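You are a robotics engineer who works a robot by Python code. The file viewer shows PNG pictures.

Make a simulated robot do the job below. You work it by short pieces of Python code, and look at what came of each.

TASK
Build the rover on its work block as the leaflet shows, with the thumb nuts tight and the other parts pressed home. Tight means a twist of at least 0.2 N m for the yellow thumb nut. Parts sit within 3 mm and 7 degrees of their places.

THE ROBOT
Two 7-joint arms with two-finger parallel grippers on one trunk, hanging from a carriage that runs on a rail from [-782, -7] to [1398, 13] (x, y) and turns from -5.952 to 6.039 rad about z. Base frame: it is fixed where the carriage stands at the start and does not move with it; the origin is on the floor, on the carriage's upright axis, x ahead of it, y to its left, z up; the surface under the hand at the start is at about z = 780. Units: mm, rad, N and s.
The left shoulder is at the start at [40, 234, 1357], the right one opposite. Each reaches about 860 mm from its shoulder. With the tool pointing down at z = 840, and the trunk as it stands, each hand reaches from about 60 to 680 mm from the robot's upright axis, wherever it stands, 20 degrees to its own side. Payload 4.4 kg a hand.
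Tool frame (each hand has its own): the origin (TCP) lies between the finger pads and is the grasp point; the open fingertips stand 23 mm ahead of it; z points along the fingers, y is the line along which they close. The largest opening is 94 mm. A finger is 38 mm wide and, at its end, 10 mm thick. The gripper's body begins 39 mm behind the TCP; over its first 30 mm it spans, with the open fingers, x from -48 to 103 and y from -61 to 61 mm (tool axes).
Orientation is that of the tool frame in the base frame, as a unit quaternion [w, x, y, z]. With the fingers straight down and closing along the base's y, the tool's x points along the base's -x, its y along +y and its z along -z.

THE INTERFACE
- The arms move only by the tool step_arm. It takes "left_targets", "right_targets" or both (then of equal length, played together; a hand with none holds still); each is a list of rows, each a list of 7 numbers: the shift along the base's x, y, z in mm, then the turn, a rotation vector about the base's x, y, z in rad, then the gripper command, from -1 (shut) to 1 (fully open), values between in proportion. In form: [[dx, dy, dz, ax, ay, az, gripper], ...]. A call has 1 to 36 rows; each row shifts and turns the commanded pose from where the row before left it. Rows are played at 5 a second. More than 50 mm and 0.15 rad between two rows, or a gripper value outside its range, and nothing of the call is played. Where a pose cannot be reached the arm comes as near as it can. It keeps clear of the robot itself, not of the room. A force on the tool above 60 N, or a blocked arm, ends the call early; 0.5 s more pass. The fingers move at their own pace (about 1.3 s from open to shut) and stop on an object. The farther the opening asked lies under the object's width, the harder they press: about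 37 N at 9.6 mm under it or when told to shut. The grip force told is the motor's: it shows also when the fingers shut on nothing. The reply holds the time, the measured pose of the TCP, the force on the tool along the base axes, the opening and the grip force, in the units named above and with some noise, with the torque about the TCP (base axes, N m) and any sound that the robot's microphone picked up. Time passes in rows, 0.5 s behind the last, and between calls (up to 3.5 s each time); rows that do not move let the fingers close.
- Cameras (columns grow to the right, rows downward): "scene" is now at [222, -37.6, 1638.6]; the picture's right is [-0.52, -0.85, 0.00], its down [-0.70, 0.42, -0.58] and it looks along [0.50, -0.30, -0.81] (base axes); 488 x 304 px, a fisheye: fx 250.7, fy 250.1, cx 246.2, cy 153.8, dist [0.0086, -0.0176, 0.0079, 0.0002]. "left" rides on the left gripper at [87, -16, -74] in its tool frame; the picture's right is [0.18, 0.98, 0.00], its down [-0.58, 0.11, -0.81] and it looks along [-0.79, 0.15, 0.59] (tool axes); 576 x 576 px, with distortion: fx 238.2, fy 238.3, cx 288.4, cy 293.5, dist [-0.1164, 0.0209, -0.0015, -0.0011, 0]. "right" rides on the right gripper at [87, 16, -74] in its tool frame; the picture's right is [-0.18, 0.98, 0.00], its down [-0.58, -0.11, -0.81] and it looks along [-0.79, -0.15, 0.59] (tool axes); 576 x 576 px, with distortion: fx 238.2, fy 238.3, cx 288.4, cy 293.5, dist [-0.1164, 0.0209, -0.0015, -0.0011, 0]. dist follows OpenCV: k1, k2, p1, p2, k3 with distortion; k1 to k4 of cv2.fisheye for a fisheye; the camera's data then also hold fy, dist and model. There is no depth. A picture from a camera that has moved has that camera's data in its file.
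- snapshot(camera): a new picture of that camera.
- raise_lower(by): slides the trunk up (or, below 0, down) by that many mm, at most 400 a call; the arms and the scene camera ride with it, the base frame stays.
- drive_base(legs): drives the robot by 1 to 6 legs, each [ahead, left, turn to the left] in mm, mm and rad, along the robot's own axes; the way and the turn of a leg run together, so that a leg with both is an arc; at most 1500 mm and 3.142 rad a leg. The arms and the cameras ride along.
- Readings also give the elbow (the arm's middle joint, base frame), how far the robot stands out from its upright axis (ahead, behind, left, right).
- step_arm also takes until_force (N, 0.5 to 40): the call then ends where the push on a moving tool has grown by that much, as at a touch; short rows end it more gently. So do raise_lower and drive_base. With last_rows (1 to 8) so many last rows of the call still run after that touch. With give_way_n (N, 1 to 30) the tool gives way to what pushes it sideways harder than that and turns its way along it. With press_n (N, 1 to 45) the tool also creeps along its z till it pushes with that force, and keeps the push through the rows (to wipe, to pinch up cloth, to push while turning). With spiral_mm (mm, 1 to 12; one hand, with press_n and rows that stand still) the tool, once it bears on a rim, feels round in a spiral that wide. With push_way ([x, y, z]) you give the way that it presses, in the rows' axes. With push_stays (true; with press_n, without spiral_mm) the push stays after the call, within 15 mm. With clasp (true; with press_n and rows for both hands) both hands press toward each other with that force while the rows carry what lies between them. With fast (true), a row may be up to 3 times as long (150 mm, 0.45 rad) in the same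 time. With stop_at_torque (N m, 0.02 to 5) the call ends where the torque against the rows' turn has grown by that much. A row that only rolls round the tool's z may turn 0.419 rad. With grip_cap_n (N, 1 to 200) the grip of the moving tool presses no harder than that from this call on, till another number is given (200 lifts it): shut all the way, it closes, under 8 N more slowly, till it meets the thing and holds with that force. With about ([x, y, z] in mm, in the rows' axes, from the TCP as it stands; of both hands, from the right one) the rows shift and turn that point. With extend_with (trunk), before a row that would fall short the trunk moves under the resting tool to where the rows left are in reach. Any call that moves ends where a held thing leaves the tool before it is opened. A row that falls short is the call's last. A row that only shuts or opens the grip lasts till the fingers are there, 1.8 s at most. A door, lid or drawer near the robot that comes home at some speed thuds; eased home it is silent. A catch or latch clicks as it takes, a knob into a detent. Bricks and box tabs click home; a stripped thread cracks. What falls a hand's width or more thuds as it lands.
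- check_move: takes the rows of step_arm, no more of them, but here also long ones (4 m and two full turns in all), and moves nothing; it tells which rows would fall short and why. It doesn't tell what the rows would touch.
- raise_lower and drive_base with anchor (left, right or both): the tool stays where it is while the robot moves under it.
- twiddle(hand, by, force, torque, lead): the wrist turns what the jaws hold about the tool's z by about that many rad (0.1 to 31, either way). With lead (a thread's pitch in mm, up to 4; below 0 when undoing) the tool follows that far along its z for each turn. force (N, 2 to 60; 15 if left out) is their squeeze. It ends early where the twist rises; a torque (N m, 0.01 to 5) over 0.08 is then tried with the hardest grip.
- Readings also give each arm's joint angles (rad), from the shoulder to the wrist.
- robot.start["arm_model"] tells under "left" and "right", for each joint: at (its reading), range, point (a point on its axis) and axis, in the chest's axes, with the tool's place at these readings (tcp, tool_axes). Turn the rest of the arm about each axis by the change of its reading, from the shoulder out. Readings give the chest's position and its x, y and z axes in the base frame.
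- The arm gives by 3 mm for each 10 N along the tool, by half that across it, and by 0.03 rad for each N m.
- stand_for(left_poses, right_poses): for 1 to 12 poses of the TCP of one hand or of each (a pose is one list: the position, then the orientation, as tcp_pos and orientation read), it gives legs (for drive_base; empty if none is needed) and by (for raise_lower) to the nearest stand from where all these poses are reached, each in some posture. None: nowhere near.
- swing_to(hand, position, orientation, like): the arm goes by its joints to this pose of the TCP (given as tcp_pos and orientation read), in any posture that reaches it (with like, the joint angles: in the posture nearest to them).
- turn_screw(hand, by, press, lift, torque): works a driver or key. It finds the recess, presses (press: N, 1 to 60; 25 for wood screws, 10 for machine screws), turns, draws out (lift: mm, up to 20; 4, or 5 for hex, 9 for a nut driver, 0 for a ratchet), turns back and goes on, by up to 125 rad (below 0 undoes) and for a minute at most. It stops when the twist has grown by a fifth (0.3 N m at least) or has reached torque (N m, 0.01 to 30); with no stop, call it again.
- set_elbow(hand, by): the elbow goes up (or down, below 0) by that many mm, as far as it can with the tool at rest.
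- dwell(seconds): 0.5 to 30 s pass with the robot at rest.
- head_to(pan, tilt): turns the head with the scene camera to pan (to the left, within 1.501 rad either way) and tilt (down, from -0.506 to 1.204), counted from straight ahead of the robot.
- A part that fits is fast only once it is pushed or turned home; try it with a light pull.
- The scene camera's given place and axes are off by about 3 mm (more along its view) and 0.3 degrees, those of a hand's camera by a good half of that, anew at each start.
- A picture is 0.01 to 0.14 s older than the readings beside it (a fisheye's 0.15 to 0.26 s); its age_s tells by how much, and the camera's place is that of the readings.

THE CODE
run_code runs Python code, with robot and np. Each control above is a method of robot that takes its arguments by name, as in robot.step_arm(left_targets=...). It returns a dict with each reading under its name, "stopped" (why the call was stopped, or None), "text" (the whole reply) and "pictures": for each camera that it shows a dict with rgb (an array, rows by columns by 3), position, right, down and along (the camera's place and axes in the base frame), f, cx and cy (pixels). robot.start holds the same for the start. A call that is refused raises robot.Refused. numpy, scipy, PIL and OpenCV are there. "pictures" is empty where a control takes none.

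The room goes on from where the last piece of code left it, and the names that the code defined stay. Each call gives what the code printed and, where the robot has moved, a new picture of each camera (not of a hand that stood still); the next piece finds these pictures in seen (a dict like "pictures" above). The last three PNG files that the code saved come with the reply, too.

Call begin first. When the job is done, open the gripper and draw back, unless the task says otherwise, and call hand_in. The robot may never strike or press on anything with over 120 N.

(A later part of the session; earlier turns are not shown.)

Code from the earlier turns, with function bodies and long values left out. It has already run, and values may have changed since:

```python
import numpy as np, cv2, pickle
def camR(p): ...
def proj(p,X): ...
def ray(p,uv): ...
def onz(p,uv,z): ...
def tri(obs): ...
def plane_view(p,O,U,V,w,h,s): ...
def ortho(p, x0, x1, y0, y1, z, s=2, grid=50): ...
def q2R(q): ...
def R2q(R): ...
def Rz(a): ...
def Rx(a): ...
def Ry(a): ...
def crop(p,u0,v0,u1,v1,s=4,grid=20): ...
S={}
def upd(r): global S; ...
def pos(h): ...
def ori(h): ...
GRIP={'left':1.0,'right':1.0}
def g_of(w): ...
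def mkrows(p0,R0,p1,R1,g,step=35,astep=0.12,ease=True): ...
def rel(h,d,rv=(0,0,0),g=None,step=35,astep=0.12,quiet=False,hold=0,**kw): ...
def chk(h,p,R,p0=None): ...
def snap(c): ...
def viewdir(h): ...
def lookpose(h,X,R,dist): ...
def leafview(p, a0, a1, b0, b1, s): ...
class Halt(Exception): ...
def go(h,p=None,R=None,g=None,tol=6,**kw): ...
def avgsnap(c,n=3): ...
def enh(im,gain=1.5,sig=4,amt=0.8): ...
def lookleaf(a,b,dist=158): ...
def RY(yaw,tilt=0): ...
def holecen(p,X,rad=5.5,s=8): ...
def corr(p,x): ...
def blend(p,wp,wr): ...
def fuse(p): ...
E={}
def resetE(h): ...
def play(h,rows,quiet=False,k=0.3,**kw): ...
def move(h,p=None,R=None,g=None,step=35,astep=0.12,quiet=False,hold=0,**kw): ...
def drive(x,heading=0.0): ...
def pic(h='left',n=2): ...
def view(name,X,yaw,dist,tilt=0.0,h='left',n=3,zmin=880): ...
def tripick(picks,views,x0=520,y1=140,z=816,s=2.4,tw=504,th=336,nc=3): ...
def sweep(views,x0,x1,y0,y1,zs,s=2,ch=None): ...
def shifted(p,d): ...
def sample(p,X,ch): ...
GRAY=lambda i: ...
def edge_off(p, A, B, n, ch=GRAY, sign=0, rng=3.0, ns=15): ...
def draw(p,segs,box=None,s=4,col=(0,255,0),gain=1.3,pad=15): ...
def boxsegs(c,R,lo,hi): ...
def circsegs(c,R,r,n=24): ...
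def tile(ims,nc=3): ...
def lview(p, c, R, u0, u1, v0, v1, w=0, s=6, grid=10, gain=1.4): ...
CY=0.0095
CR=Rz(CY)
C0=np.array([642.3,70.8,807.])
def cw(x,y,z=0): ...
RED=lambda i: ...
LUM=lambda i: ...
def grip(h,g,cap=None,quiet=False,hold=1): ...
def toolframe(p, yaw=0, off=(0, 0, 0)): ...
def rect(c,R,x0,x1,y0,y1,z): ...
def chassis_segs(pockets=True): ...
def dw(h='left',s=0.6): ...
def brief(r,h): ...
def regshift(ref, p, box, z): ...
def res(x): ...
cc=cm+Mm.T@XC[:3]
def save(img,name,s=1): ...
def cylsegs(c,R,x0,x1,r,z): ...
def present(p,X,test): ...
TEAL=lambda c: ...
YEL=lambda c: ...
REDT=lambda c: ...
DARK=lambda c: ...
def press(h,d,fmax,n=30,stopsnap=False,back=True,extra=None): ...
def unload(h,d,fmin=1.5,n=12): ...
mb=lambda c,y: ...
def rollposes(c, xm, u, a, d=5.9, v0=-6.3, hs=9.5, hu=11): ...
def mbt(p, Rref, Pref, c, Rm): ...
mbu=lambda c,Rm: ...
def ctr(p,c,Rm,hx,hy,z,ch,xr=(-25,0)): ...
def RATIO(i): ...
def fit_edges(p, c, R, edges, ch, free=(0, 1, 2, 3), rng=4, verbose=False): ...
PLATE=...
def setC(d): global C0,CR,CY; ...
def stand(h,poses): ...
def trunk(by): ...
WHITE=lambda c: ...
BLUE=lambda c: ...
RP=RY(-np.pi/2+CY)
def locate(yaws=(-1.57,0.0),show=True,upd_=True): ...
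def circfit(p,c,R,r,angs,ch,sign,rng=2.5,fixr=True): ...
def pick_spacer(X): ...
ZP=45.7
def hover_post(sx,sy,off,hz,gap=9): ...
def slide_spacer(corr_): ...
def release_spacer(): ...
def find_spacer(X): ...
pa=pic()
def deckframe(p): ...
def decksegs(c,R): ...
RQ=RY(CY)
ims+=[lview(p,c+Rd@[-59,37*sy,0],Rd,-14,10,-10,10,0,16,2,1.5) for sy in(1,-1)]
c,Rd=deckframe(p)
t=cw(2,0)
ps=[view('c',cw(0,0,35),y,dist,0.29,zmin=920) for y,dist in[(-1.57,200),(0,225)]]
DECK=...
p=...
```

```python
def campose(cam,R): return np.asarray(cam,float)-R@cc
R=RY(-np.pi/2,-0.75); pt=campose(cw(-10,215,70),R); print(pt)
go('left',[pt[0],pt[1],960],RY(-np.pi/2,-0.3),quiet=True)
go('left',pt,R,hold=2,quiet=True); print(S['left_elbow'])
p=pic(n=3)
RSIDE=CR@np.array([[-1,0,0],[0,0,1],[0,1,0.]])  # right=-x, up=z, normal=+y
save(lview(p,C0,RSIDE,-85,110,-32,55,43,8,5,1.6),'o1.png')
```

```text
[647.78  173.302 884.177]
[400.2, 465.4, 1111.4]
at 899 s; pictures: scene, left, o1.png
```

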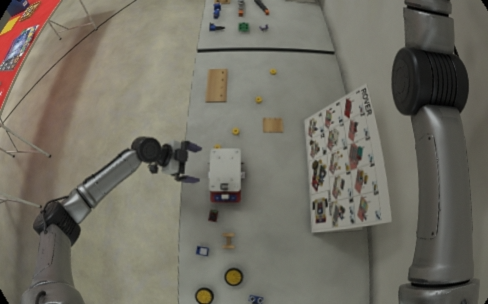

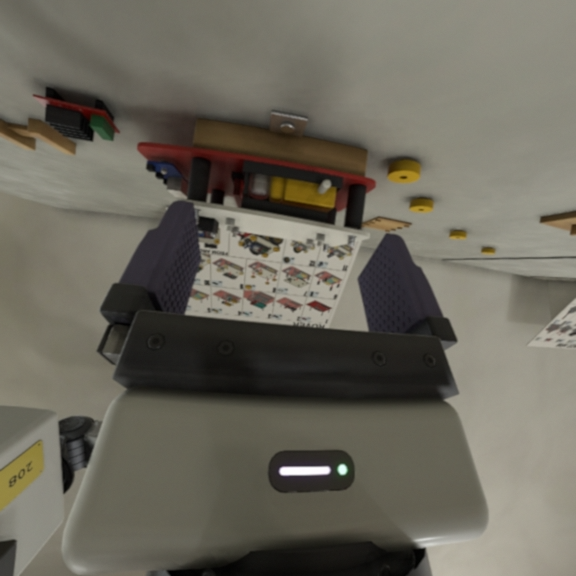

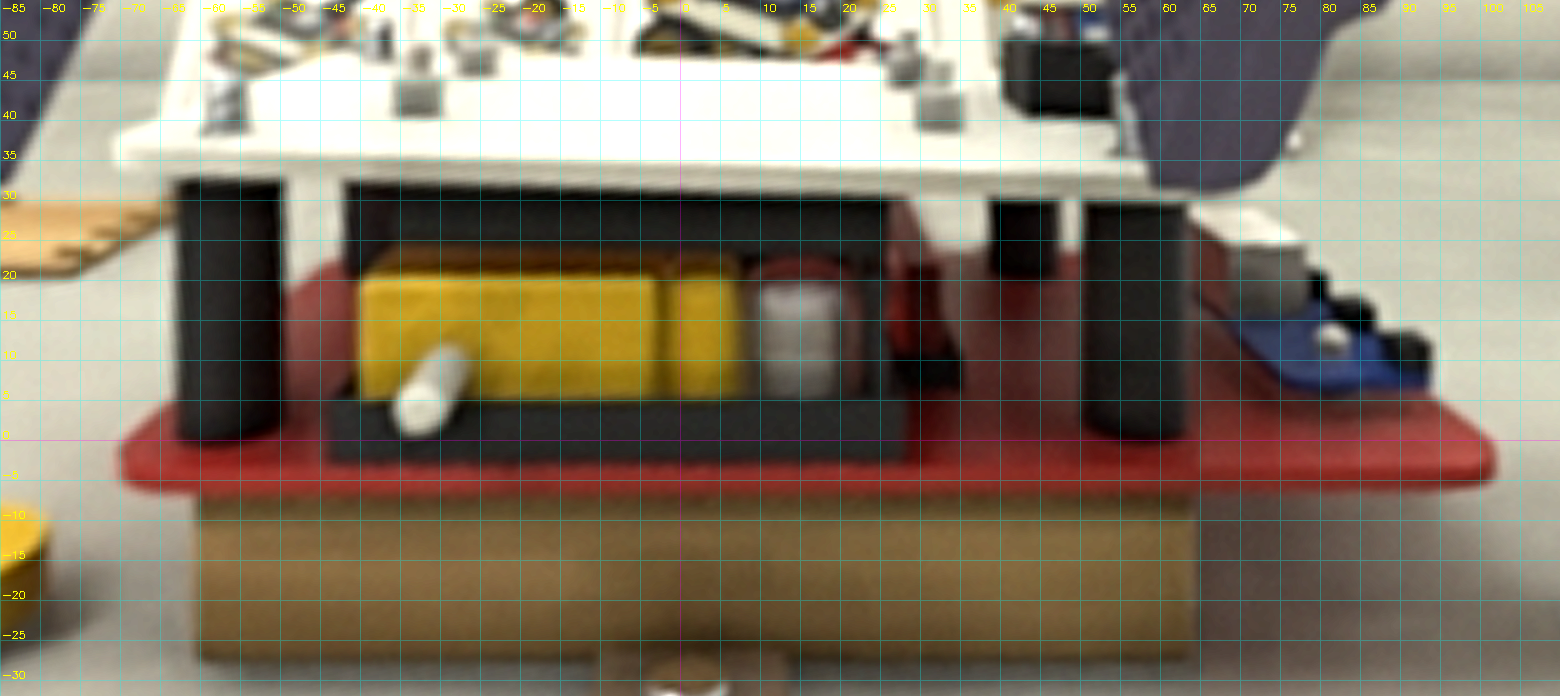

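```python
go('left',[pt[0],pt[1],950],RY(-np.pi/2,-0.3),quiet=True)
t=cw(56,0)
go('left',[t[0],t[1],920],RP,g=-1,quiet=True,hold=4)
go('left',[t[0],t[1],876],RP,step=8,quiet=True,until_force=3)
press('left',[0,0,-0.8],3,n=12); print('deck top',pos('left')[2]-23-C0[2])
for i in range(5):
    r=rel('left',[0,0.5,0],hold=2); print('   top',round(pos('left')[2]-23-C0[2],1))
    if r['left_wrist_force'][2]<1.2: break
```

```text
t=905 pos [700.0, 72.7, 878.9] F [0.3, 0.6, 0.3] M [0.0, 0.01, 0.02] w 3.1 gf 0.0 STOP: stopped in row 7 (left hand): touch
t=905 pos [700.0, 72.7, 878.9] F [0.3, 0.6, 0.3] M [0.0, 0.01, 0.02] w 3.1 gf 0.0 STOP: stopped in row 7 (left hand): touch
Traceback (most recent call last):
  File "code84", line 5, in <module>
    go('left',[t[0],t[1],876],RP,step=8,quiet=True,until_force=3)
    ~~^^^^^^^^^^^^^^^^^^^^^^^^^^^^^^^^^^^^^^^^^^^^^^^^^^^^^^^^^^^
  File "code12", line 6, in go
    brief(r,h); raise Halt('move fell short')
                ^^^^^^^^^^^^^^^^^^^^^^^^^^^^^
Halt: move fell short
at 905 s; pictures: scene, left
```

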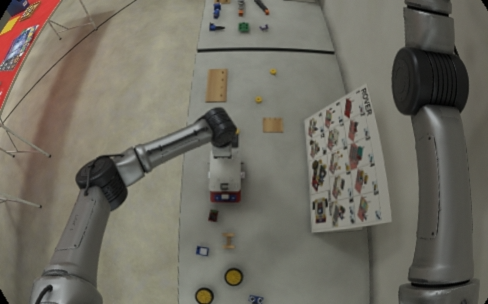

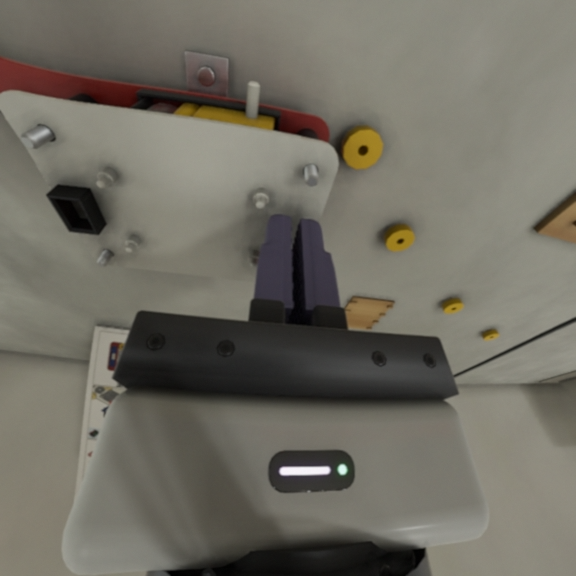

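```python
grip('left',-1,cap=15)
rel('left',[2,0,0],quiet=True)
press('left',[0,0,-1.0],3,n=14); print('deck top',pos('left')[2]-23-C0[2])
if pos('left')[2]-23-C0[2]<40.5:
  for i in range(5):
    r=rel('left',[0,0.5,0],hold=2); print('   top',round(pos('left')[2]-23-C0[2],1))
    if r['left_wrist_force'][2]<1.2: break
```

```text
t=906 pos [700.0, 72.8, 878.9] F [0.0, -0.2, -0.3] M [0.04, 0.0, 0.0] w 0.2 gf 27.6
879.3:0.4(1) | 877.7:-0.5(0) | 876.9:1.3(1) | 876.9:-0.5(1) | 875.2:-0.1(1) | 873.3:-0.1(1) | 873.2:0.1(1) | 872.0:0.2(1) | 870.6:-0.1(1) | 870.0:0.4(1) | 868.0:-1.0(1) | 867.5:0.0(0) | 866.7:1.2(1) | 866.7:2.9(1)
t=916 pos [701.6, 72.6, 866.7] F [-0.6, 1.0, 2.9] M [0.0, 0.02, 0.05] w 0.2 gf 28.3
deck top 34.40000000000009
t=917 pos [701.6, 72.5, 866.7] F [-0.1, 0.3, 2.5] M [0.01, -0.01, 0.0] w 0.2 gf 27.5
   top 34.4
t=918 pos [701.8, 72.9, 866.7] F [-1.8, -1.2, 2.4] M [-0.01, -0.01, 0.04] w 0.2 gf 27.9
   top 34.4
t=918 pos [702.4, 73.0, 867.1] F [0.5, -0.5, 3.1] M [0.02, 0.03, 0.01] w 0.2 gf 28.0
   top 34.8
t=919 pos [702.3, 73.8, 866.0] F [0.1, -1.5, 2.6] M [0.03, -0.01, 0.01] w 0.2 gf 27.7
   top 33.7
t=920 pos [702.3, 73.9, 866.0] F [-0.4, -2.2, 2.4] M [0.02, 0.02, 0.0] w 0.2 gf 28.1
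   top 33.7
at 920 s; pictures: scene, left
```

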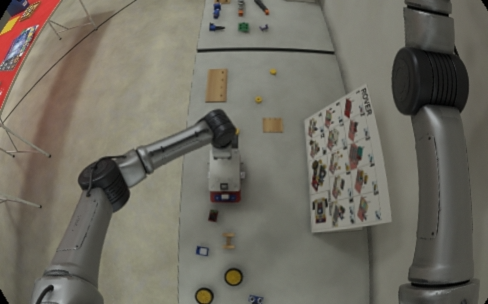

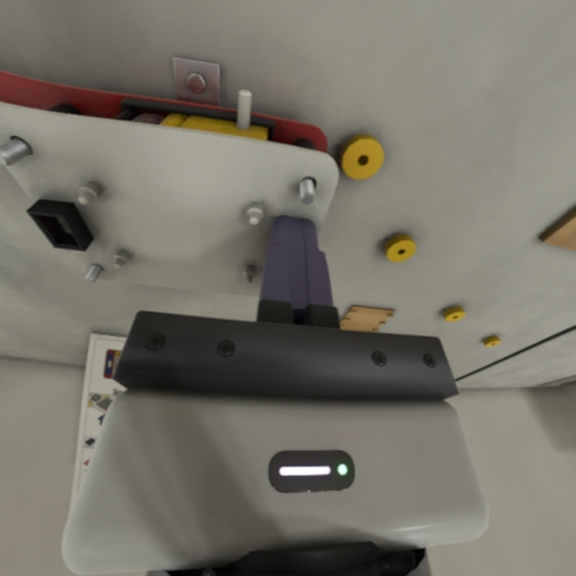

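```python
rel('left',[0,-1.0,0],quiet=True,hold=1)
rel('left',[0,0,55],step=10,quiet=True); resetE('left')
grip('left',1,cap=200,quiet=True)
R=RY(-np.pi/2,-0.85); pt=campose(cw(-10,215,42),R); print(pt)
go('left',[pt[0],pt[1],950],RY(-np.pi/2,-0.3),quiet=True)
go('left',pt,R,hold=2,quiet=True); print(S['left_elbow'])
p=pic(n=3)
save(lview(p,C0,RSIDE,-85,110,-32,55,43,8,5,1.4),'o1.png')
go('left',[pt[0],pt[1],950],RY(-np.pi/2,-0.3),quiet=True)
ps=[view('c',cw(0,0,35),y,dist,0.29,zmin=920) for y,dist in[(-1.57,200),(0,225)]]
ds=[fit_edges(p,C0,CR,DECK,GRAY,verbose=True) for p in ps]
save(tile([lview(p,cw(59*sx,37*sy),CR,-8,8,-8,8,ZP,14,2,1.2) for p in ps for sx,sy in[(-1,1),(-1,-1),(1,1),(1,-1)]],4),'o2.png')
```

```text
[647.78  174.353 867.431]
[394.3, 455.3, 1099.2]
  fit [ 0.04  0.37 -0.47] yaw 0.0038 res [-0.   0.1  0.1 -0.  -0.  -0.1 -0.1 -0. ]
  fit [-0.86 -0.29 -0.15] yaw 0.0021 res [ 0.2  0.1  0.1 -0.1 -0.2 -0.1 -0.1]
at 935 s; pictures: scene, left, o1.png, o2.png
```

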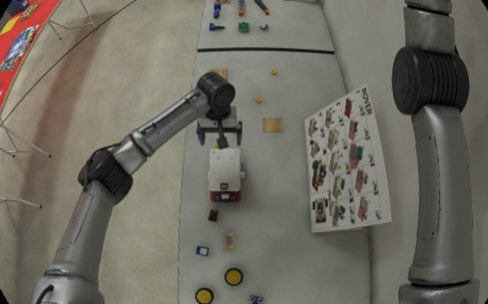

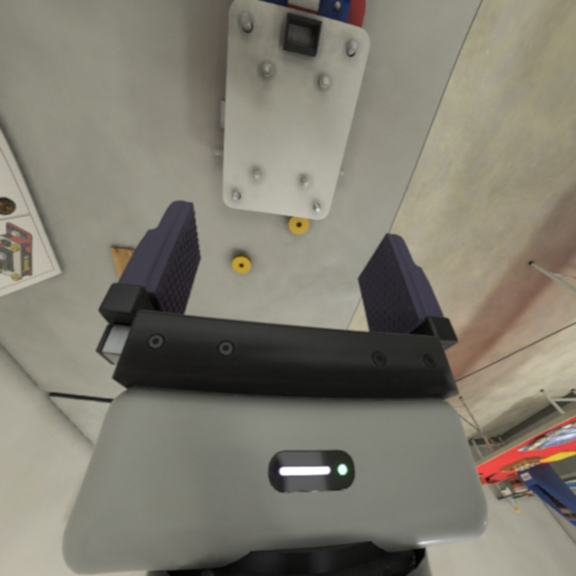

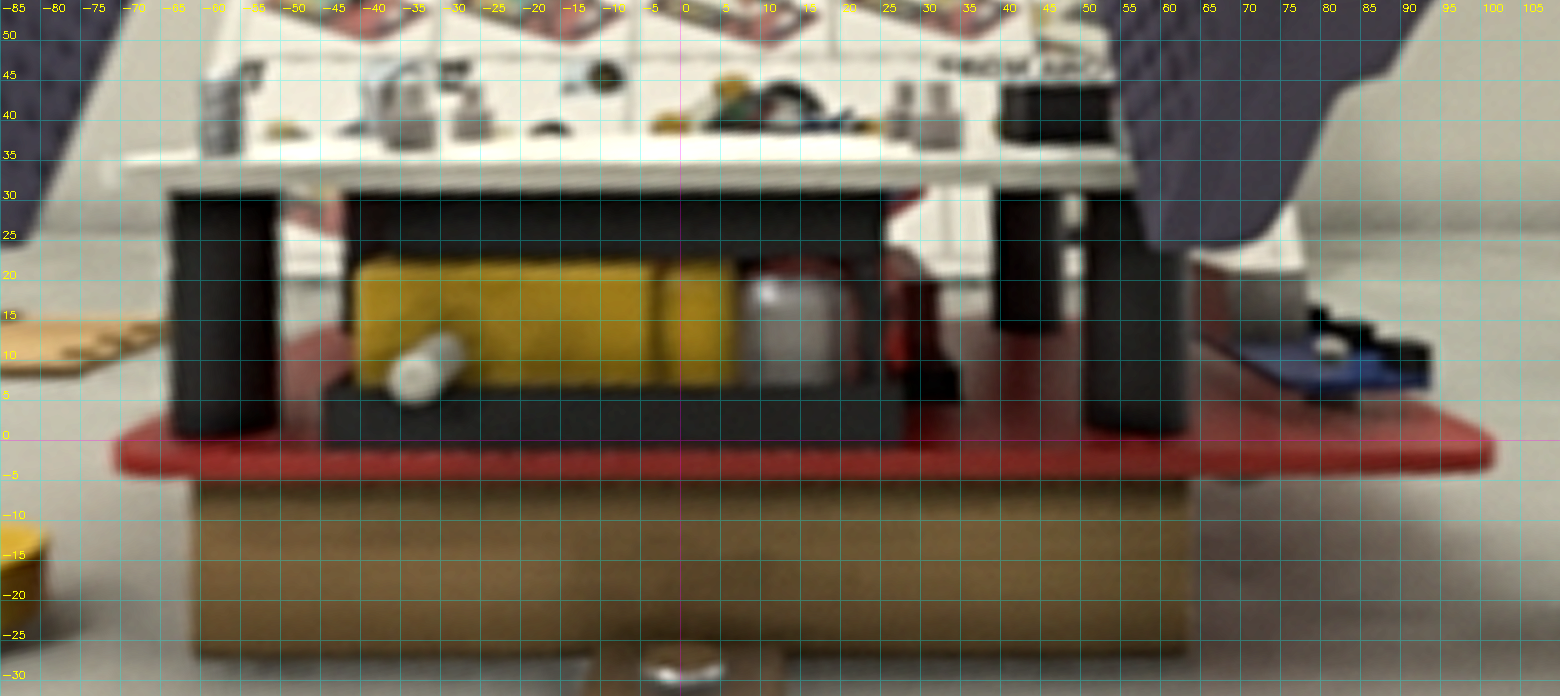

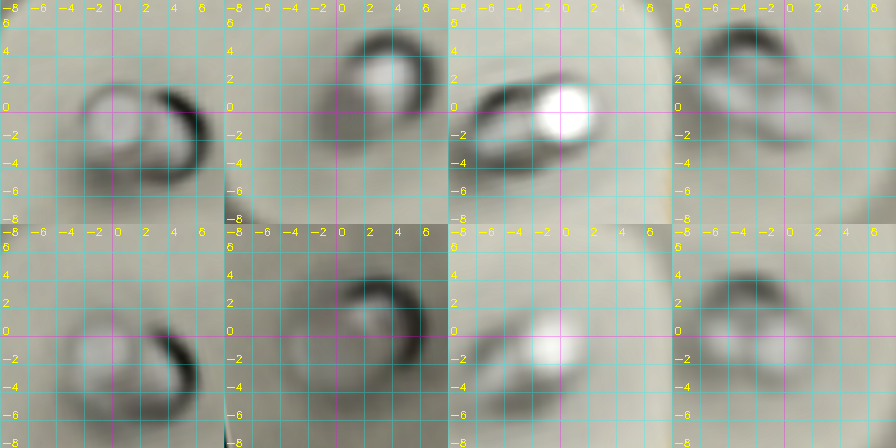

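```python
setC([0,-0.5,0,0.001])
drive(300)
NZ=791.8; HN=28.5
YB=lambda i:i[...,0]-i[...,2]
def pick_nut(X,yaw,offx=0.0):
    R=RY(yaw); X=np.array([X[0],X[1],NZ]); o=-R[:,0]*offx
    go('left',[X[0]+o[0],X[1]+o[1],900],R,g=g_of(40),quiet=True,hold=2)
    go('left',[X[0]+o[0],X[1]+o[1],830],R,step=12,hold=1,quiet=True,until_force=5)
    p=pic(); c,y=holecen(p,X); print('seen at',c-X,y)
    if y<30 or np.linalg.norm(c-X)>2.5: raise Halt('nut moved')
    G=0.6*X+0.4*c+o
    go('left',[G[0],G[1],780+HN],R,step=5,until_force=4,quiet=True)
    grip('left',-1,cap=20); assert 22<S['left_width']<28
    rel('left',[0,0,30],step=8,hold=1,quiet=True)
    return nut_inhand(offx)
def nut_inhand(offx=0.0):
    pc=pic(); c,Rt=toolframe(pc,0,(0,0,-HN))
    ct,y=holecen(pc,c+Rt@[0,offx,11.8]); off=Rt.T@(ct-c); print('nut hole in hand',off)
    return off[:2],lview(pc,c,Rt,-20,20,-20,30,11.8,9,5,1.5)
def hover_nut(sx,sy,off,yaw,gap):
    R=RY(yaw); o=R[:,1]*off[0]+R[:,0]*off[1]
    t=cw(59*sx,37*sy,ZP)-o
    go('left',[t[0],t[1],t[2]+HN+max(gap,40)],R,quiet=True)
    go('left',t+[0,0,HN+gap],R,step=12,hold=2,quiet=True)
    p=pic(); c,Rt=toolframe(p,0,(off[0],off[1],-HN)); print('bore is at',np.round(c-cw(59*sx,37*sy,ZP),2))
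    return p,lview(p,np.r_[c[:2],C0[2]+ZP],np.eye(3),-14,14,-14,14,0,18,2,1.2)
go('left',[809,41,930],RY(0.0),quiet=True)
off,i0=pick_nut((808.8,41.4),0.0)
rel('left',[0,0,90],step=25,quiet=True)
p,i1=hover_nut(1,-1,off,0.0,26)
p,i2=hover_nut(1,-1,off,1.45,26); print(S['left_joint angles'],[l for l in S['text'].split('\n') if 'allow' in l])
save(tile([i0,i1,i2],3),'o1.png')
```

```text
chassis [644.207  70.916 809.3  ] yaw 0.0133 from start [1.907 0.116]
base [302.4, 6.0, -0.001] None
seen at [-0.305  0.359  0.   ] 95.0
t=944 pos [809.4, 41.5, 809.3] F [-0.4, 0.4, -0.4] M [0.0, -0.01, 0.0] w 24.8 gf 17.8
nut hole in hand [ 0.137  1.15  11.806]
bore is at [ 0.25  0.29 25.56]
bore is at [-0.04  0.44 25.56]
[0.421, 0.229, -0.935, 1.747, 0.483, -1.798, 2.435] ["left joints allow a turn about the tool's z of: [6.283, -1.047]"]
at 954 s; pictures: scene, right, left, o1.png
```

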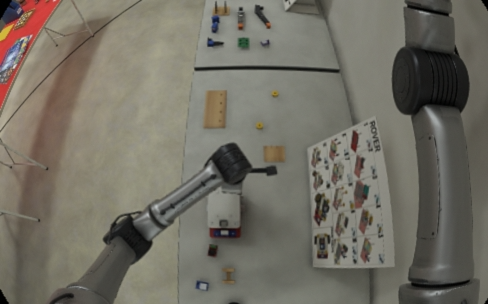

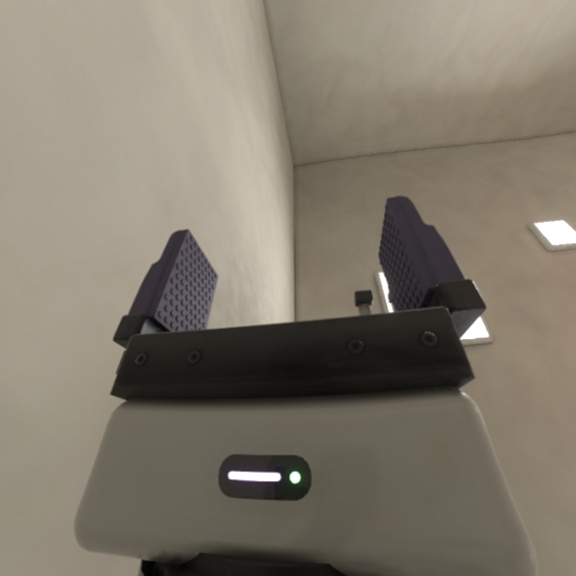

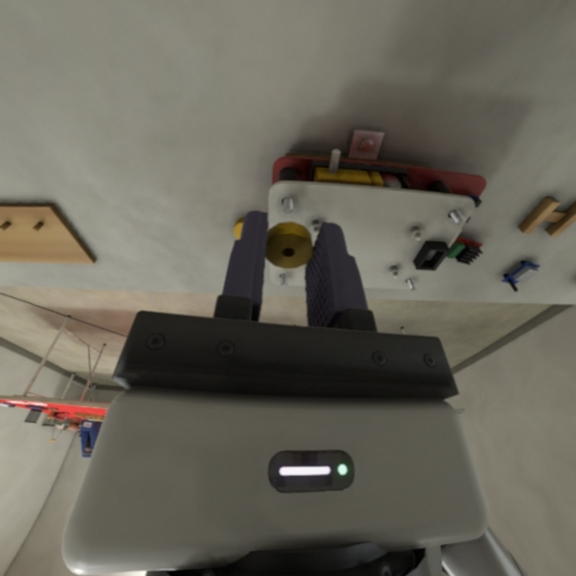

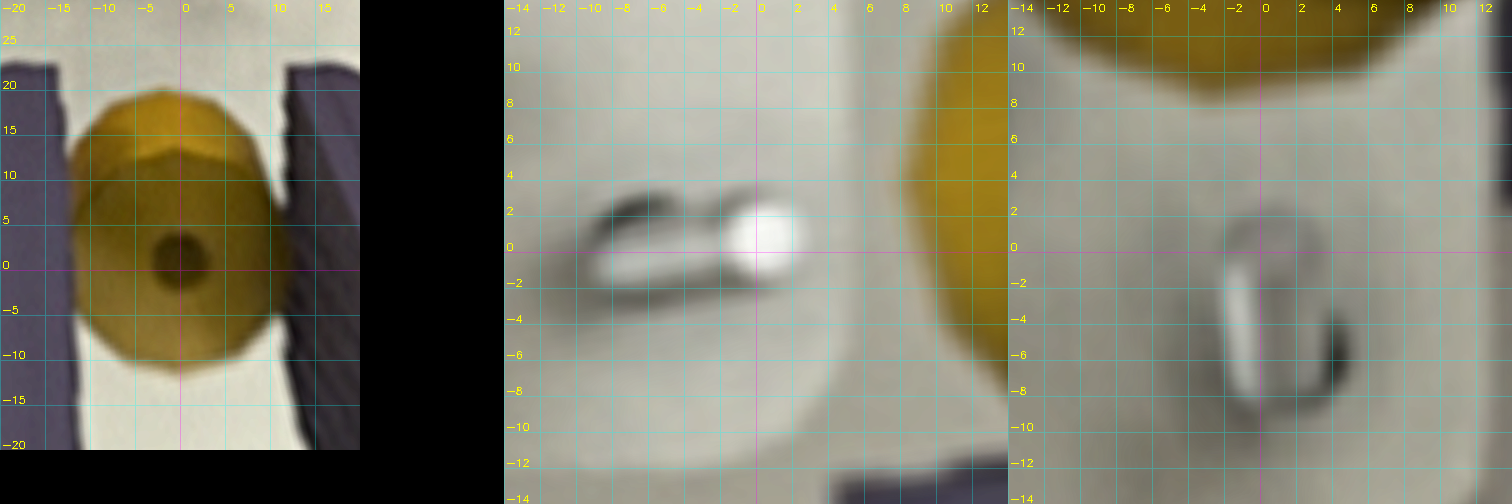

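```python
rel('left',[0.6,0.1,0],quiet=True)
rel('left',[0,0,-22],step=6,quiet=True,hold=1)
press('left',[0,0,-0.8],2.5,n=22); print('nut bottom above deck',pos('left')[2]-HN-C0[2]-35)
p=pic(); save(enh(crop(p,220,150,400,300,5,0),1.3),'o1.png')
```

```text
887.1:-0.2(1) | 886.1:0.0(1) | 884.9:-0.8(1) | 884.9:0.3(0) | 882.3:-0.5(1) | 882.8:-0.6(0) | 881.4:0.4(1) | 881.3:-0.3(0) | 880.7:0.5(1) | 880.8:0.0(1) | 878.4:-0.4(1) | 878.5:-1.0(0) | 878.3:2.1(1) | 878.3:5.7(1)
t=966 pos [704.5, 35.6, 878.3] F [-1.4, -0.5, 5.7] M [0.13, 0.14, 0.0] w 24.8 gf 17.8
nut bottom above deck 5.5
at 966 s; pictures: scene, left, o1.png
```

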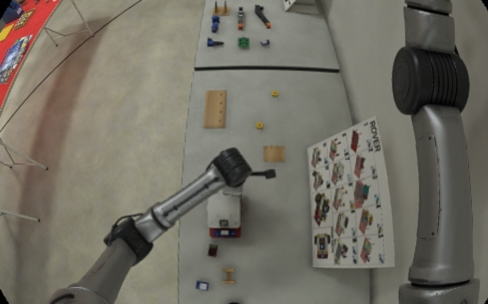

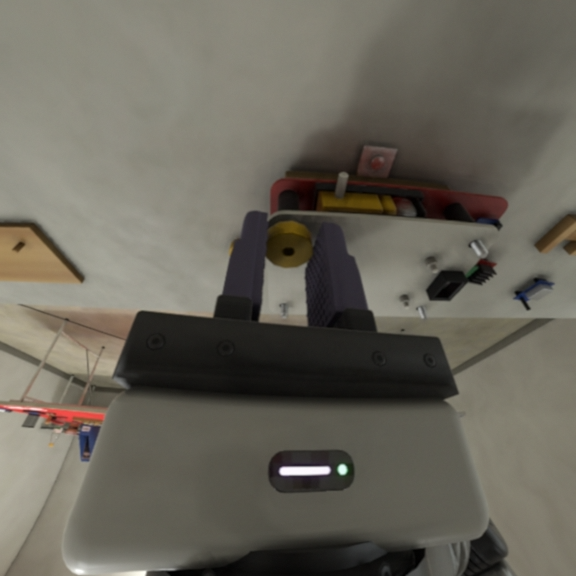

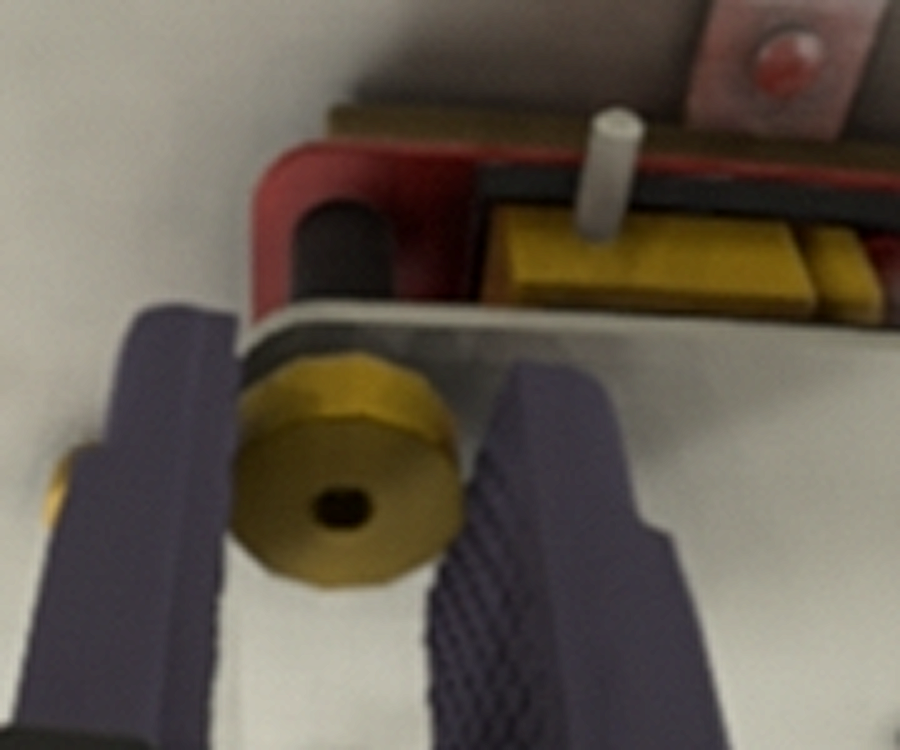

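```python
unload('left',[0,0,1]); rel('left',[0,0,1.8],quiet=True,hold=1)
PN=pos('left')
def spin(h,ang,dz=0.0,about=None,astep=0.25,quiet=True,**kw):
    n=int(np.ceil(abs(ang)/astep)); rows=[]
    p,R=E[h]; c=p if about is None else np.array([about[0],about[1],p[2]])
    for i in range(n):
        q=c+Rz(ang/n)@(p-c); rows.append([float(q[0]-p[0]),float(q[1]-p[1]),dz/n,0,0,ang/n,GRIP[h]]); p=q
    return play(h,rows+[[0,0,0,0,0,0,GRIP[h]]]*2,quiet,**kw)
def yaw_of(h='left'):
    R=E[h][1]; return float(np.arctan2(-R[0,1],R[1,1]))
for i in range(3): r=spin('left',-2.15/3,astep=0.14,quiet=False)
print(yaw_of())
press('left',[0,0,-0.8],2.5,n=14); print('nut bottom above deck',pos('left')[2]-HN-C0[2]-35)
p=pic(); save(enh(crop(p,200,130,400,300,5,0),1.3),'o1.png')
```

```text
t=966 pos [704.4, 35.7, 878.4] F [0.2, 0.1, 0.7] M [0.0, -0.01, 0.0] w 24.8 gf 17.4
t=969 pos [705.2, 34.9, 879.9] F [0.1, 1.0, 0.1] M [0.02, -0.01, -0.02] w 24.8 gf 17.2
t=970 pos [704.9, 35.0, 879.8] F [-0.1, -0.2, -1.2] M [0.02, 0.04, 0.05] w 24.8 gf 17.6
t=972 pos [705.0, 35.1, 879.2] F [0.6, 0.4, -0.2] M [0.06, -0.02, -0.02] w 24.8 gf 17.8
-0.6976032140627805
878.8:-3.1(1) | 878.7:-0.2(0) | 878.7:0.0(0) | 878.6:3.2(0)
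t=975 pos [704.8, 35.9, 878.6] F [-0.2, -0.4, 3.2] M [0.05, 0.02, 0.03] w 24.8 gf 17.2
nut bottom above deck 5.800000000000068
at 975 s; pictures: scene, left, o1.png
```

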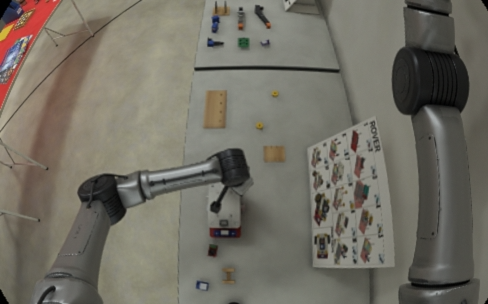

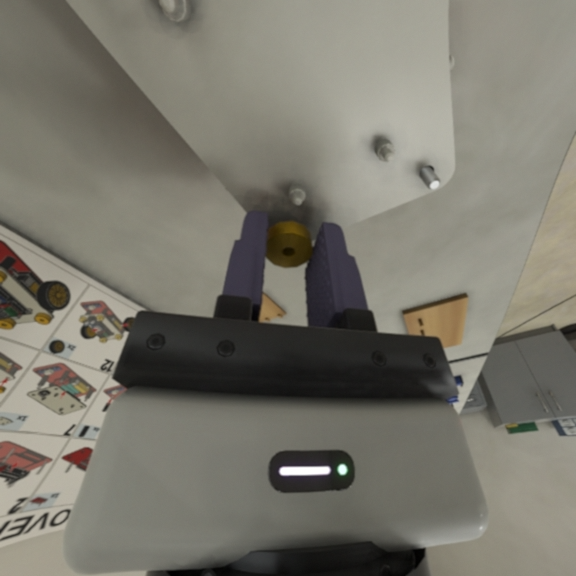

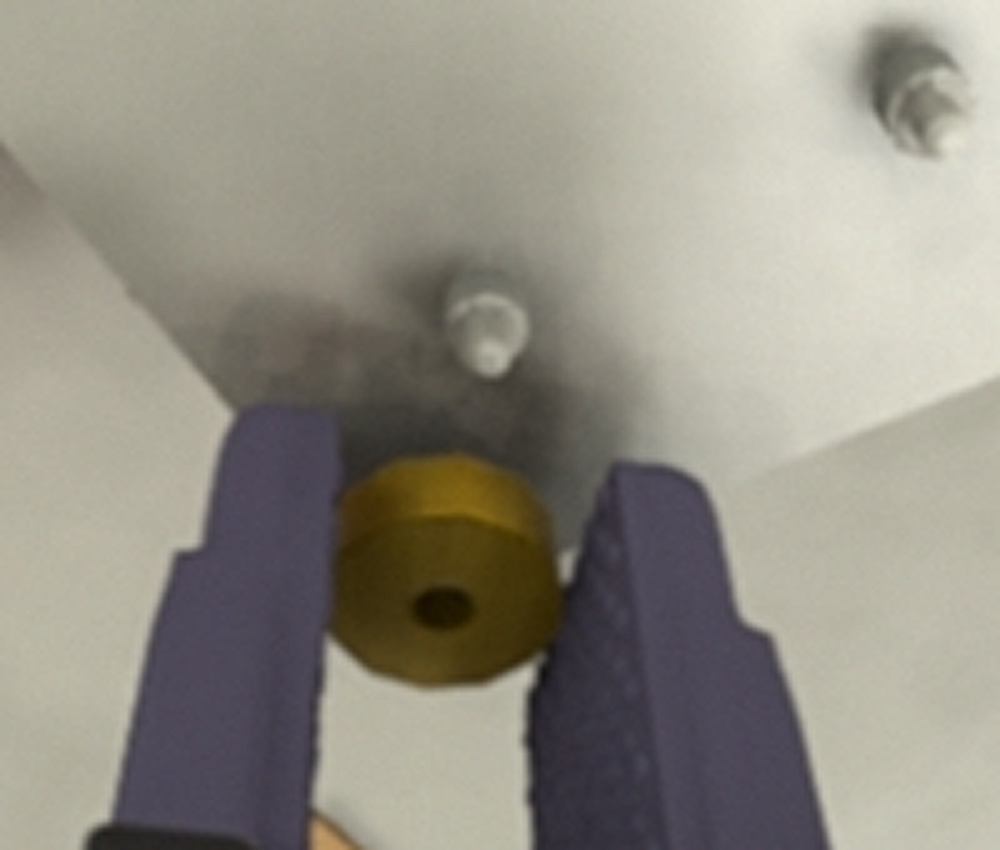

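```python
unload('left',[0,0,1])
grip('left',g_of(33),quiet=True)
rel('left',[0,0,16],step=5,quiet=True); resetE('left')
def nut_top(sx,sy,zguess,p=None):
    if p is None: p=pic()
    c,y=holecen(p,cw(59*sx,37*sy,35+zguess)); return CR.T@(c-cw(59*sx,37*sy,35)),p
o,p=nut_top(1,-1,17.6); print('nut hole',o)
NP=cw(59.5,-36.2)[:2]
spin('left',1.6-yaw_of(),astep=0.3)
go('left',[NP[0],NP[1],C0[2]+35+17.6+23+5],RY(1.6),quiet=True)
grip('left',-1,cap=10,hold=3)
press('left',[0,0,-0.8],2.5,n=14); print('nut top above deck',pos('left')[2]-23-C0[2]-35)
p0=pic()
for i in range(2):
    r=spin('left',-2.5,astep=0.25,quiet=False,press_n=5); print('   top',pos('left')[2]-23-C0[2]-35)
```

```text
t=976 pos [704.8, 35.9, 878.7] F [0.1, 0.5, 1.2] M [-0.02, -0.03, 0.02] w 24.8 gf 17.4
nut hole [-0.376  1.137 17.6  ]
t=984 pos [704.8, 36.2, 889.8] F [0.0, 0.3, 0.3] M [-0.01, 0.01, -0.04] w 0.4 gf 0.0
887.9:0.3(1) | 887.9:0.5(1) | 887.7:-0.5(1) | 886.5:0.8(0) | 886.6:0.4(1) | 885.7:0.2(0) | 883.7:-0.1(1) | 882.8:0.5(0) | 882.9:-0.1(1) | 882.5:1.8(1) | 882.5:2.3(1) | 882.5:5.0(2)
t=992 pos [702.9, 34.8, 882.5] F [-1.3, 1.1, 5.0] M [0.04, 0.1, 0.02] w 0.4 gf 0.6
nut top above deck 15.200000000000045
t=995 pos [704.2, 35.3, 881.4] F [-0.4, -0.7, 4.4] M [0.0, -0.01, 0.05] w 0.3 gf 0.1
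   top 14.100000000000023
t=998 pos [704.4, 34.9, 881.0] F [0.3, -1.5, 5.0] M [0.0, 0.0, 0.0] w 0.2 gf 0.0
   top 13.700000000000045
at 998 s; pictures: scene, left
```

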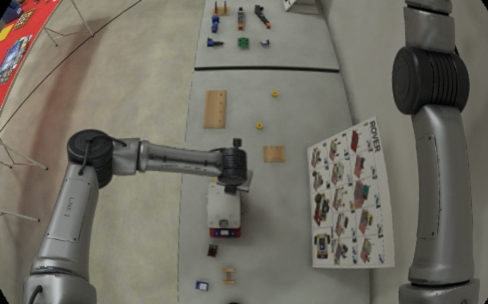

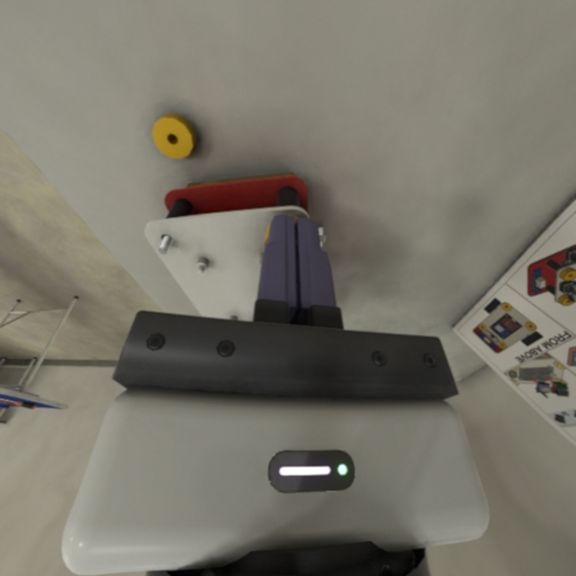

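```python
def topz(): return pos('left')[2]-23-C0[2]-35
def tip_stroke(NP,f=4.5,look=None):
    z=pos('left')[2]
    rel('left',[0,0,6],step=6,quiet=True); resetE('left')
    y=yaw_of(); y=y-2*np.pi if y>2.0 else y
    spin('left',1.6-y,astep=0.35)
    go('left',[NP[0],NP[1],z+1.5],RY(1.6),quiet=True,hold=1)
    press('left',[0,0,-0.8],2.0,n=10); a=topz(); o=[]
    for i in range(2):
        r=spin('left',-2.5,astep=0.25,press_n=f); o.append((round(topz(),1),r['left_wrist_force'],r['left_moment'][2]))
    print('stroke: top %.1f ->'%a,o)
for k in range(2): tip_stroke(NP)
rel('left',[0,0,30],step=10,quiet=True); resetE('left')
grip('left',g_of(60),cap=200,quiet=True)
spin('left',1.7,astep=0.3)
o,p=nut_top(1,-1,11); print(o)
save(enh(crop(p,200,110,400,260,6,0),1.3),'o1.png')
```

```text
882.6:-0.3(1) | 882.6:-0.4(1) | 882.5:3.1(1)
t=1005 pos [703.7, 35.8, 882.5] F [-0.5, 0.6, 3.1] M [0.0, 0.04, -0.03] w 0.5 gf 0.3
stroke: top 15.2 -> [(np.float64(13.2), [-0.4, 1.4, 3.9], 0.01), (np.float64(14.6), [3.0, -0.4, 5.4], -0.02)]
881.3:-0.3(1) | 881.4:-0.1(1) | 881.1:-0.5(1) | 881.1:1.9(1) | 881.0:4.9(1)
t=1019 pos [705.0, 36.6, 881.0] F [-0.9, 0.3, 4.9] M [-0.06, 0.03, -0.02] w 0.2 gf 0.0
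stroke: top 13.7 -> [(np.float64(12.9), [1.5, -1.0, 0.8], -0.01), (np.float64(13.2), [1.0, -0.2, 5.6], 0.02)]
[ 0.732 -1.853 11.   ]
at 1029 s; pictures: scene, left, o1.png
```

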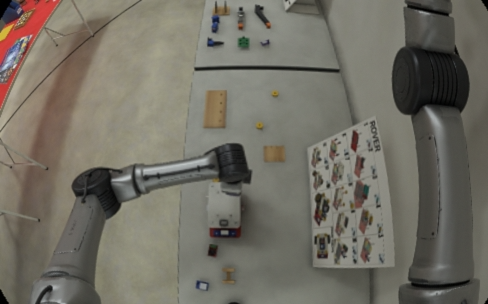

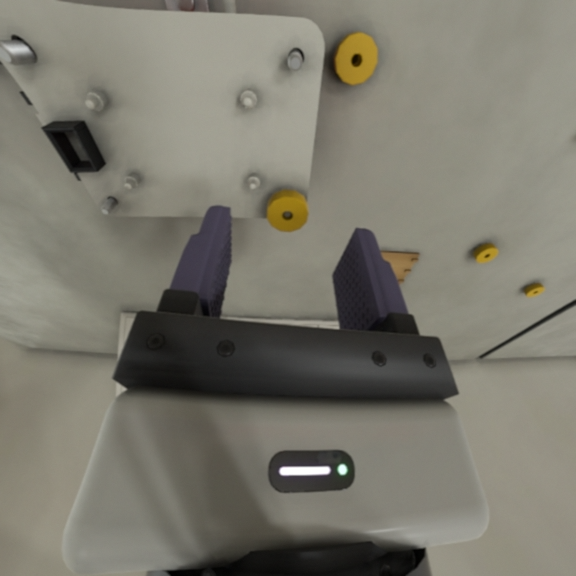

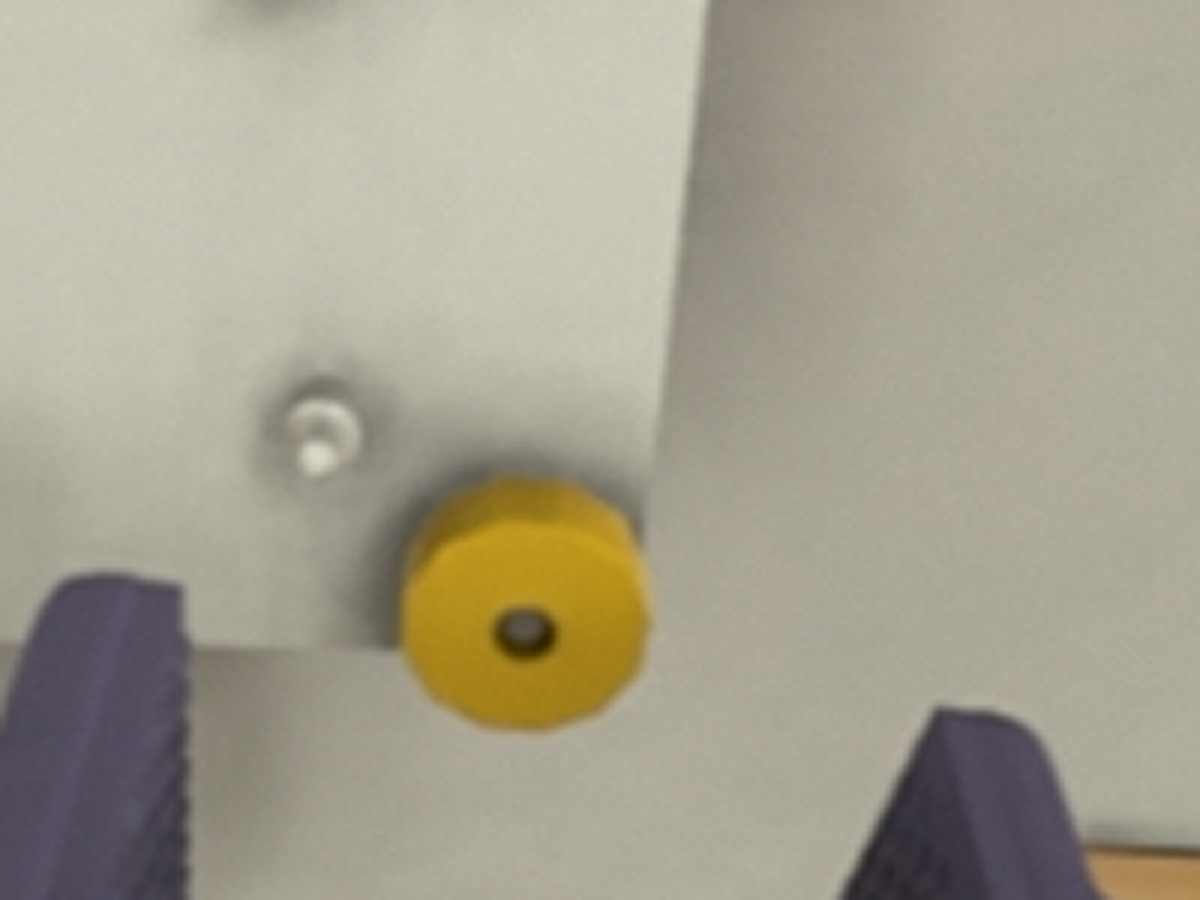

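```python
go('left',[NP[0],NP[1],C0[2]+35+13+23+6],RY(-1.7),quiet=True)
grip('left',-1,cap=10,hold=3,quiet=True)
go('left',[NP[0],NP[1],C0[2]+35+13+23+1],RY(-1.7),quiet=True)
for k in range(2): tip_stroke(NP)
rel('left',[0,0,50],step=15,quiet=True); resetE('left')
grip('left',1,cap=200,quiet=True)
spin('left',1.8,astep=0.3)
def sideview(xc=30,zc=42,n=3):
    R=RY(-np.pi/2,-0.85); pt=campose(cw(xc,205,zc),R)
    go('left',[pt[0],pt[1],960],RY(-np.pi/2,-0.3),quiet=True)
    go('left',pt,R,hold=2,quiet=True); p=pic(n=n)
    go('left',[pt[0],pt[1],960],RY(-np.pi/2,-0.3),quiet=True)
    return p
p=sideview(20,39)
save(lview(p,C0,RSIDE,-85,0,20,60,-37,14,5,1.2),'o1.png')
```

```text
884.1:-0.7(0) | 882.7:-0.6(0) | 882.2:0.4(0) | 881.3:-0.7(0) | 881.0:3.1(1)
t=1043 pos [703.5, 36.1, 881.0] F [-0.7, 0.8, 3.1] M [0.0, 0.04, 0.03] w 0.2 gf 0.3
stroke: top 13.7 -> [(np.float64(13.1), [1.2, 0.1, 1.7], 0.01), (np.float64(12.7), [0.9, 0.0, 5.1], -0.05)]
880.1:1.7(1) | 880.2:0.0(1) | 879.9:1.9(0) | 879.8:3.4(0)
t=1055 pos [703.5, 35.8, 879.8] F [0.2, 0.2, 3.4] M [0.04, 0.04, -0.03] w 0.2 gf 0.0
stroke: top 12.5 -> [(np.float64(12.1), [-0.7, 1.5, 3.2], 0.02), (np.float64(12.5), [2.0, 0.2, 6.5], 0.02)]
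at 1070 s; pictures: scene, left, o1.png
```

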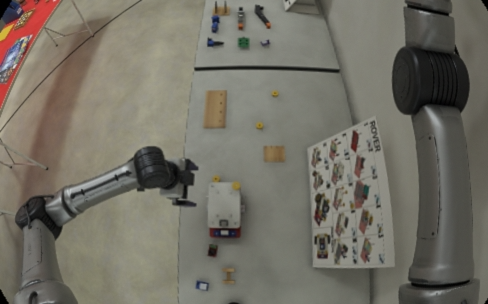

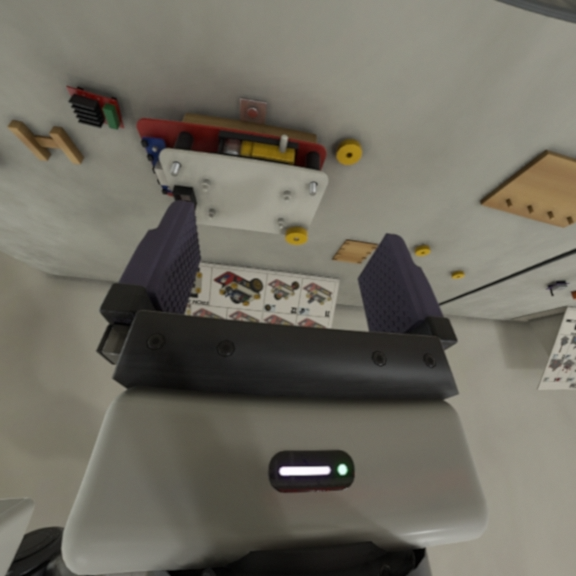

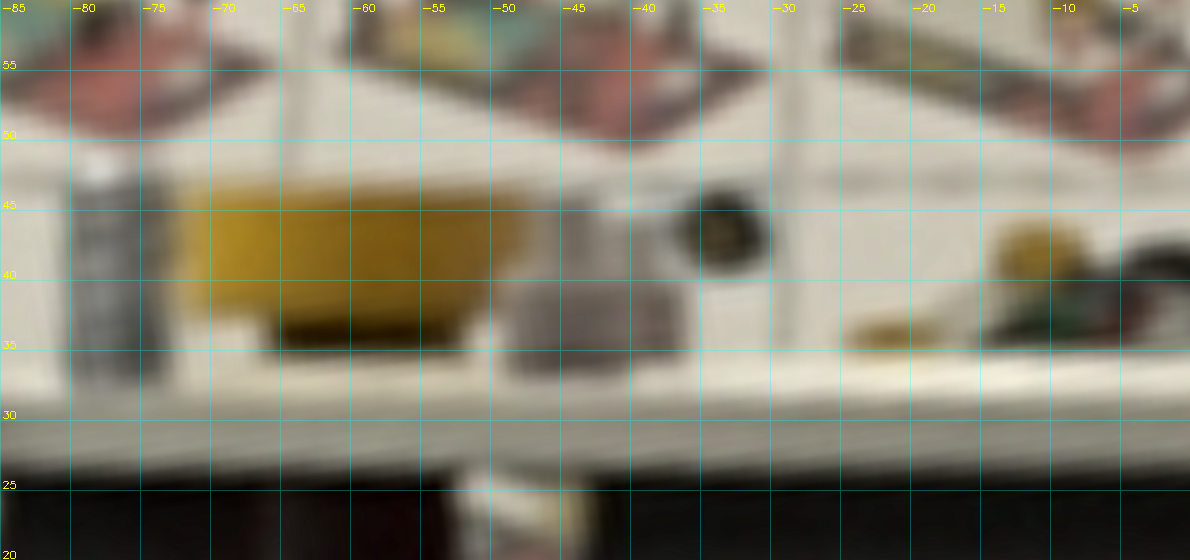

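```python
def ringcen(p,X):
    c,r,e=circfit(p,X,np.eye(3),12.7,np.linspace(0,2*np.pi,36,endpoint=False),GRAY,0,2.0); return c
def grip_nut(sx,sy,yaw,offx=0.0,tips=5.5,ztop=12.0):
    R=RY(yaw); X=cw(59*sx,37*sy,35+ztop); o=-R[:,0]*offx
    go('left',X+o+[0,0,23+30],R,g=g_of(34),quiet=True,hold=2)
    go('left',X+o+[0,0,23+5],R,step=10,quiet=True,hold=2)
    p=pic(); c,Rt=toolframe(p,0,(0,offx,0)); c[2]=X[2]
    # far half of the top rim is a clean silhouette
    cn,r,e=circfit(p,c,Rt,12.7,np.linspace(np.pi+0.35,2*np.pi-0.35,14),YB,-1,3.5)
    d=cn-c; print('nut off the aim by',np.round(Rt.T@d,2),'res',round(e,2),' in chassis frame',np.round(CR.T@(cn-X),2))
    assert np.linalg.norm(d)<3.5
    rel('left',[0.8*d[0],0.8*d[1],0],quiet=True)
    r=rel('left',[0,0,-(5+ztop-tips)],step=2,quiet=True,until_force=4,hold=1)
    if r.get('stopped'): raise Halt('finger met something')
    grip('left',-1,cap=200,hold=3)
    return p
go('left',cw(59,-37,120),RY(-0.34),quiet=True)
pg=grip_nut(1,-1,-0.34)
pA=pic(); tot=0
for i in range(22):
    r=rel('left',[0,0,0],rv=(0,0,-0.03),hold=3,quiet=True); tot+=0.03
    print('%.2f'%tot,r['left_moment'],r['left_wrist_force'],[l for l in r['text'].split('\n') if 'heard' in l])
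    if r['left_moment'][2]>0.13 or r['left_moment'][2]<-0.13: break
pB=pic()
save(tile([lview(q,C0,CR,-60,90,-60,60,35,5,10,1.2) for q in(pA,pB)],2),'o1.png')
```

```text
nut off the aim by [ 0.14  0.64 -0.  ] res 0.18  in chassis frame [-0.28  0.01  0.  ]
t=1079 pos [702.9, 35.1, 873.7] F [0.0, -1.2, -0.4] M [-0.02, 0.03, 0.0] w 24.0 gf 37.3
0.03 [0.0, 0.01, 0.02] [-0.6, -0.1, -0.7] []
0.06 [-0.01, 0.0, 0.02] [1.3, -0.4, -0.9] []
0.09 [0.03, -0.05, 0.0] [-0.5, -0.4, -0.1] []
0.12 [-0.04, -0.01, 0.02] [-0.6, -1.0, 0.7] []
0.15 [-0.01, 0.01, 0.04] [0.5, -0.7, -0.4] []
0.18 [0.0, 0.03, 0.06] [-0.4, 0.2, 0.0] []
0.21 [0.0, -0.01, 0.03] [-0.5, -0.7, -0.4] []
0.24 [0.0, 0.02, 0.01] [-0.2, -0.1, 0.3] []
0.27 [0.0, -0.02, 0.02] [-0.2, -0.1, 0.8] []
0.30 [-0.01, 0.02, 0.03] [1.2, -0.6, -0.6] []
0.33 [-0.02, -0.01, 0.04] [-0.5, 1.0, -0.1] []
0.36 [-0.02, -0.04, 0.02] [-0.7, 0.6, -0.3] []
0.39 [0.0, 0.0, 0.02] [-0.2, 0.2, 0.1] []
0.42 [0.02, -0.04, 0.04] [-0.2, -0.9, 0.5] []
0.45 [-0.01, 0.0, 0.02] [0.2, -0.2, 0.4] []
0.48 [-0.01, 0.01, 0.03] [-0.9, -0.6, -0.1] []
0.51 [-0.01, 0.02, 0.03] [-0.6, 0.2, 0.4] []
0.54 [0.0, 0.0, 0.04] [-0.1, -0.2, 0.6] []
0.57 [-0.02, 0.03, 0.03] [0.2, -0.3, 0.2] []
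0.60 [0.0, 0.03, 0.04] [0.3, 0.2, 0.3] []
0.63 [0.0, -0.02, 0.04] [0.0, 1.1, 0.8] []
0.66 [0.0, 0.0, 0.01] [-0.7, 0.0, -0.3] []
at 1099 s; pictures: scene, left, o1.png
```

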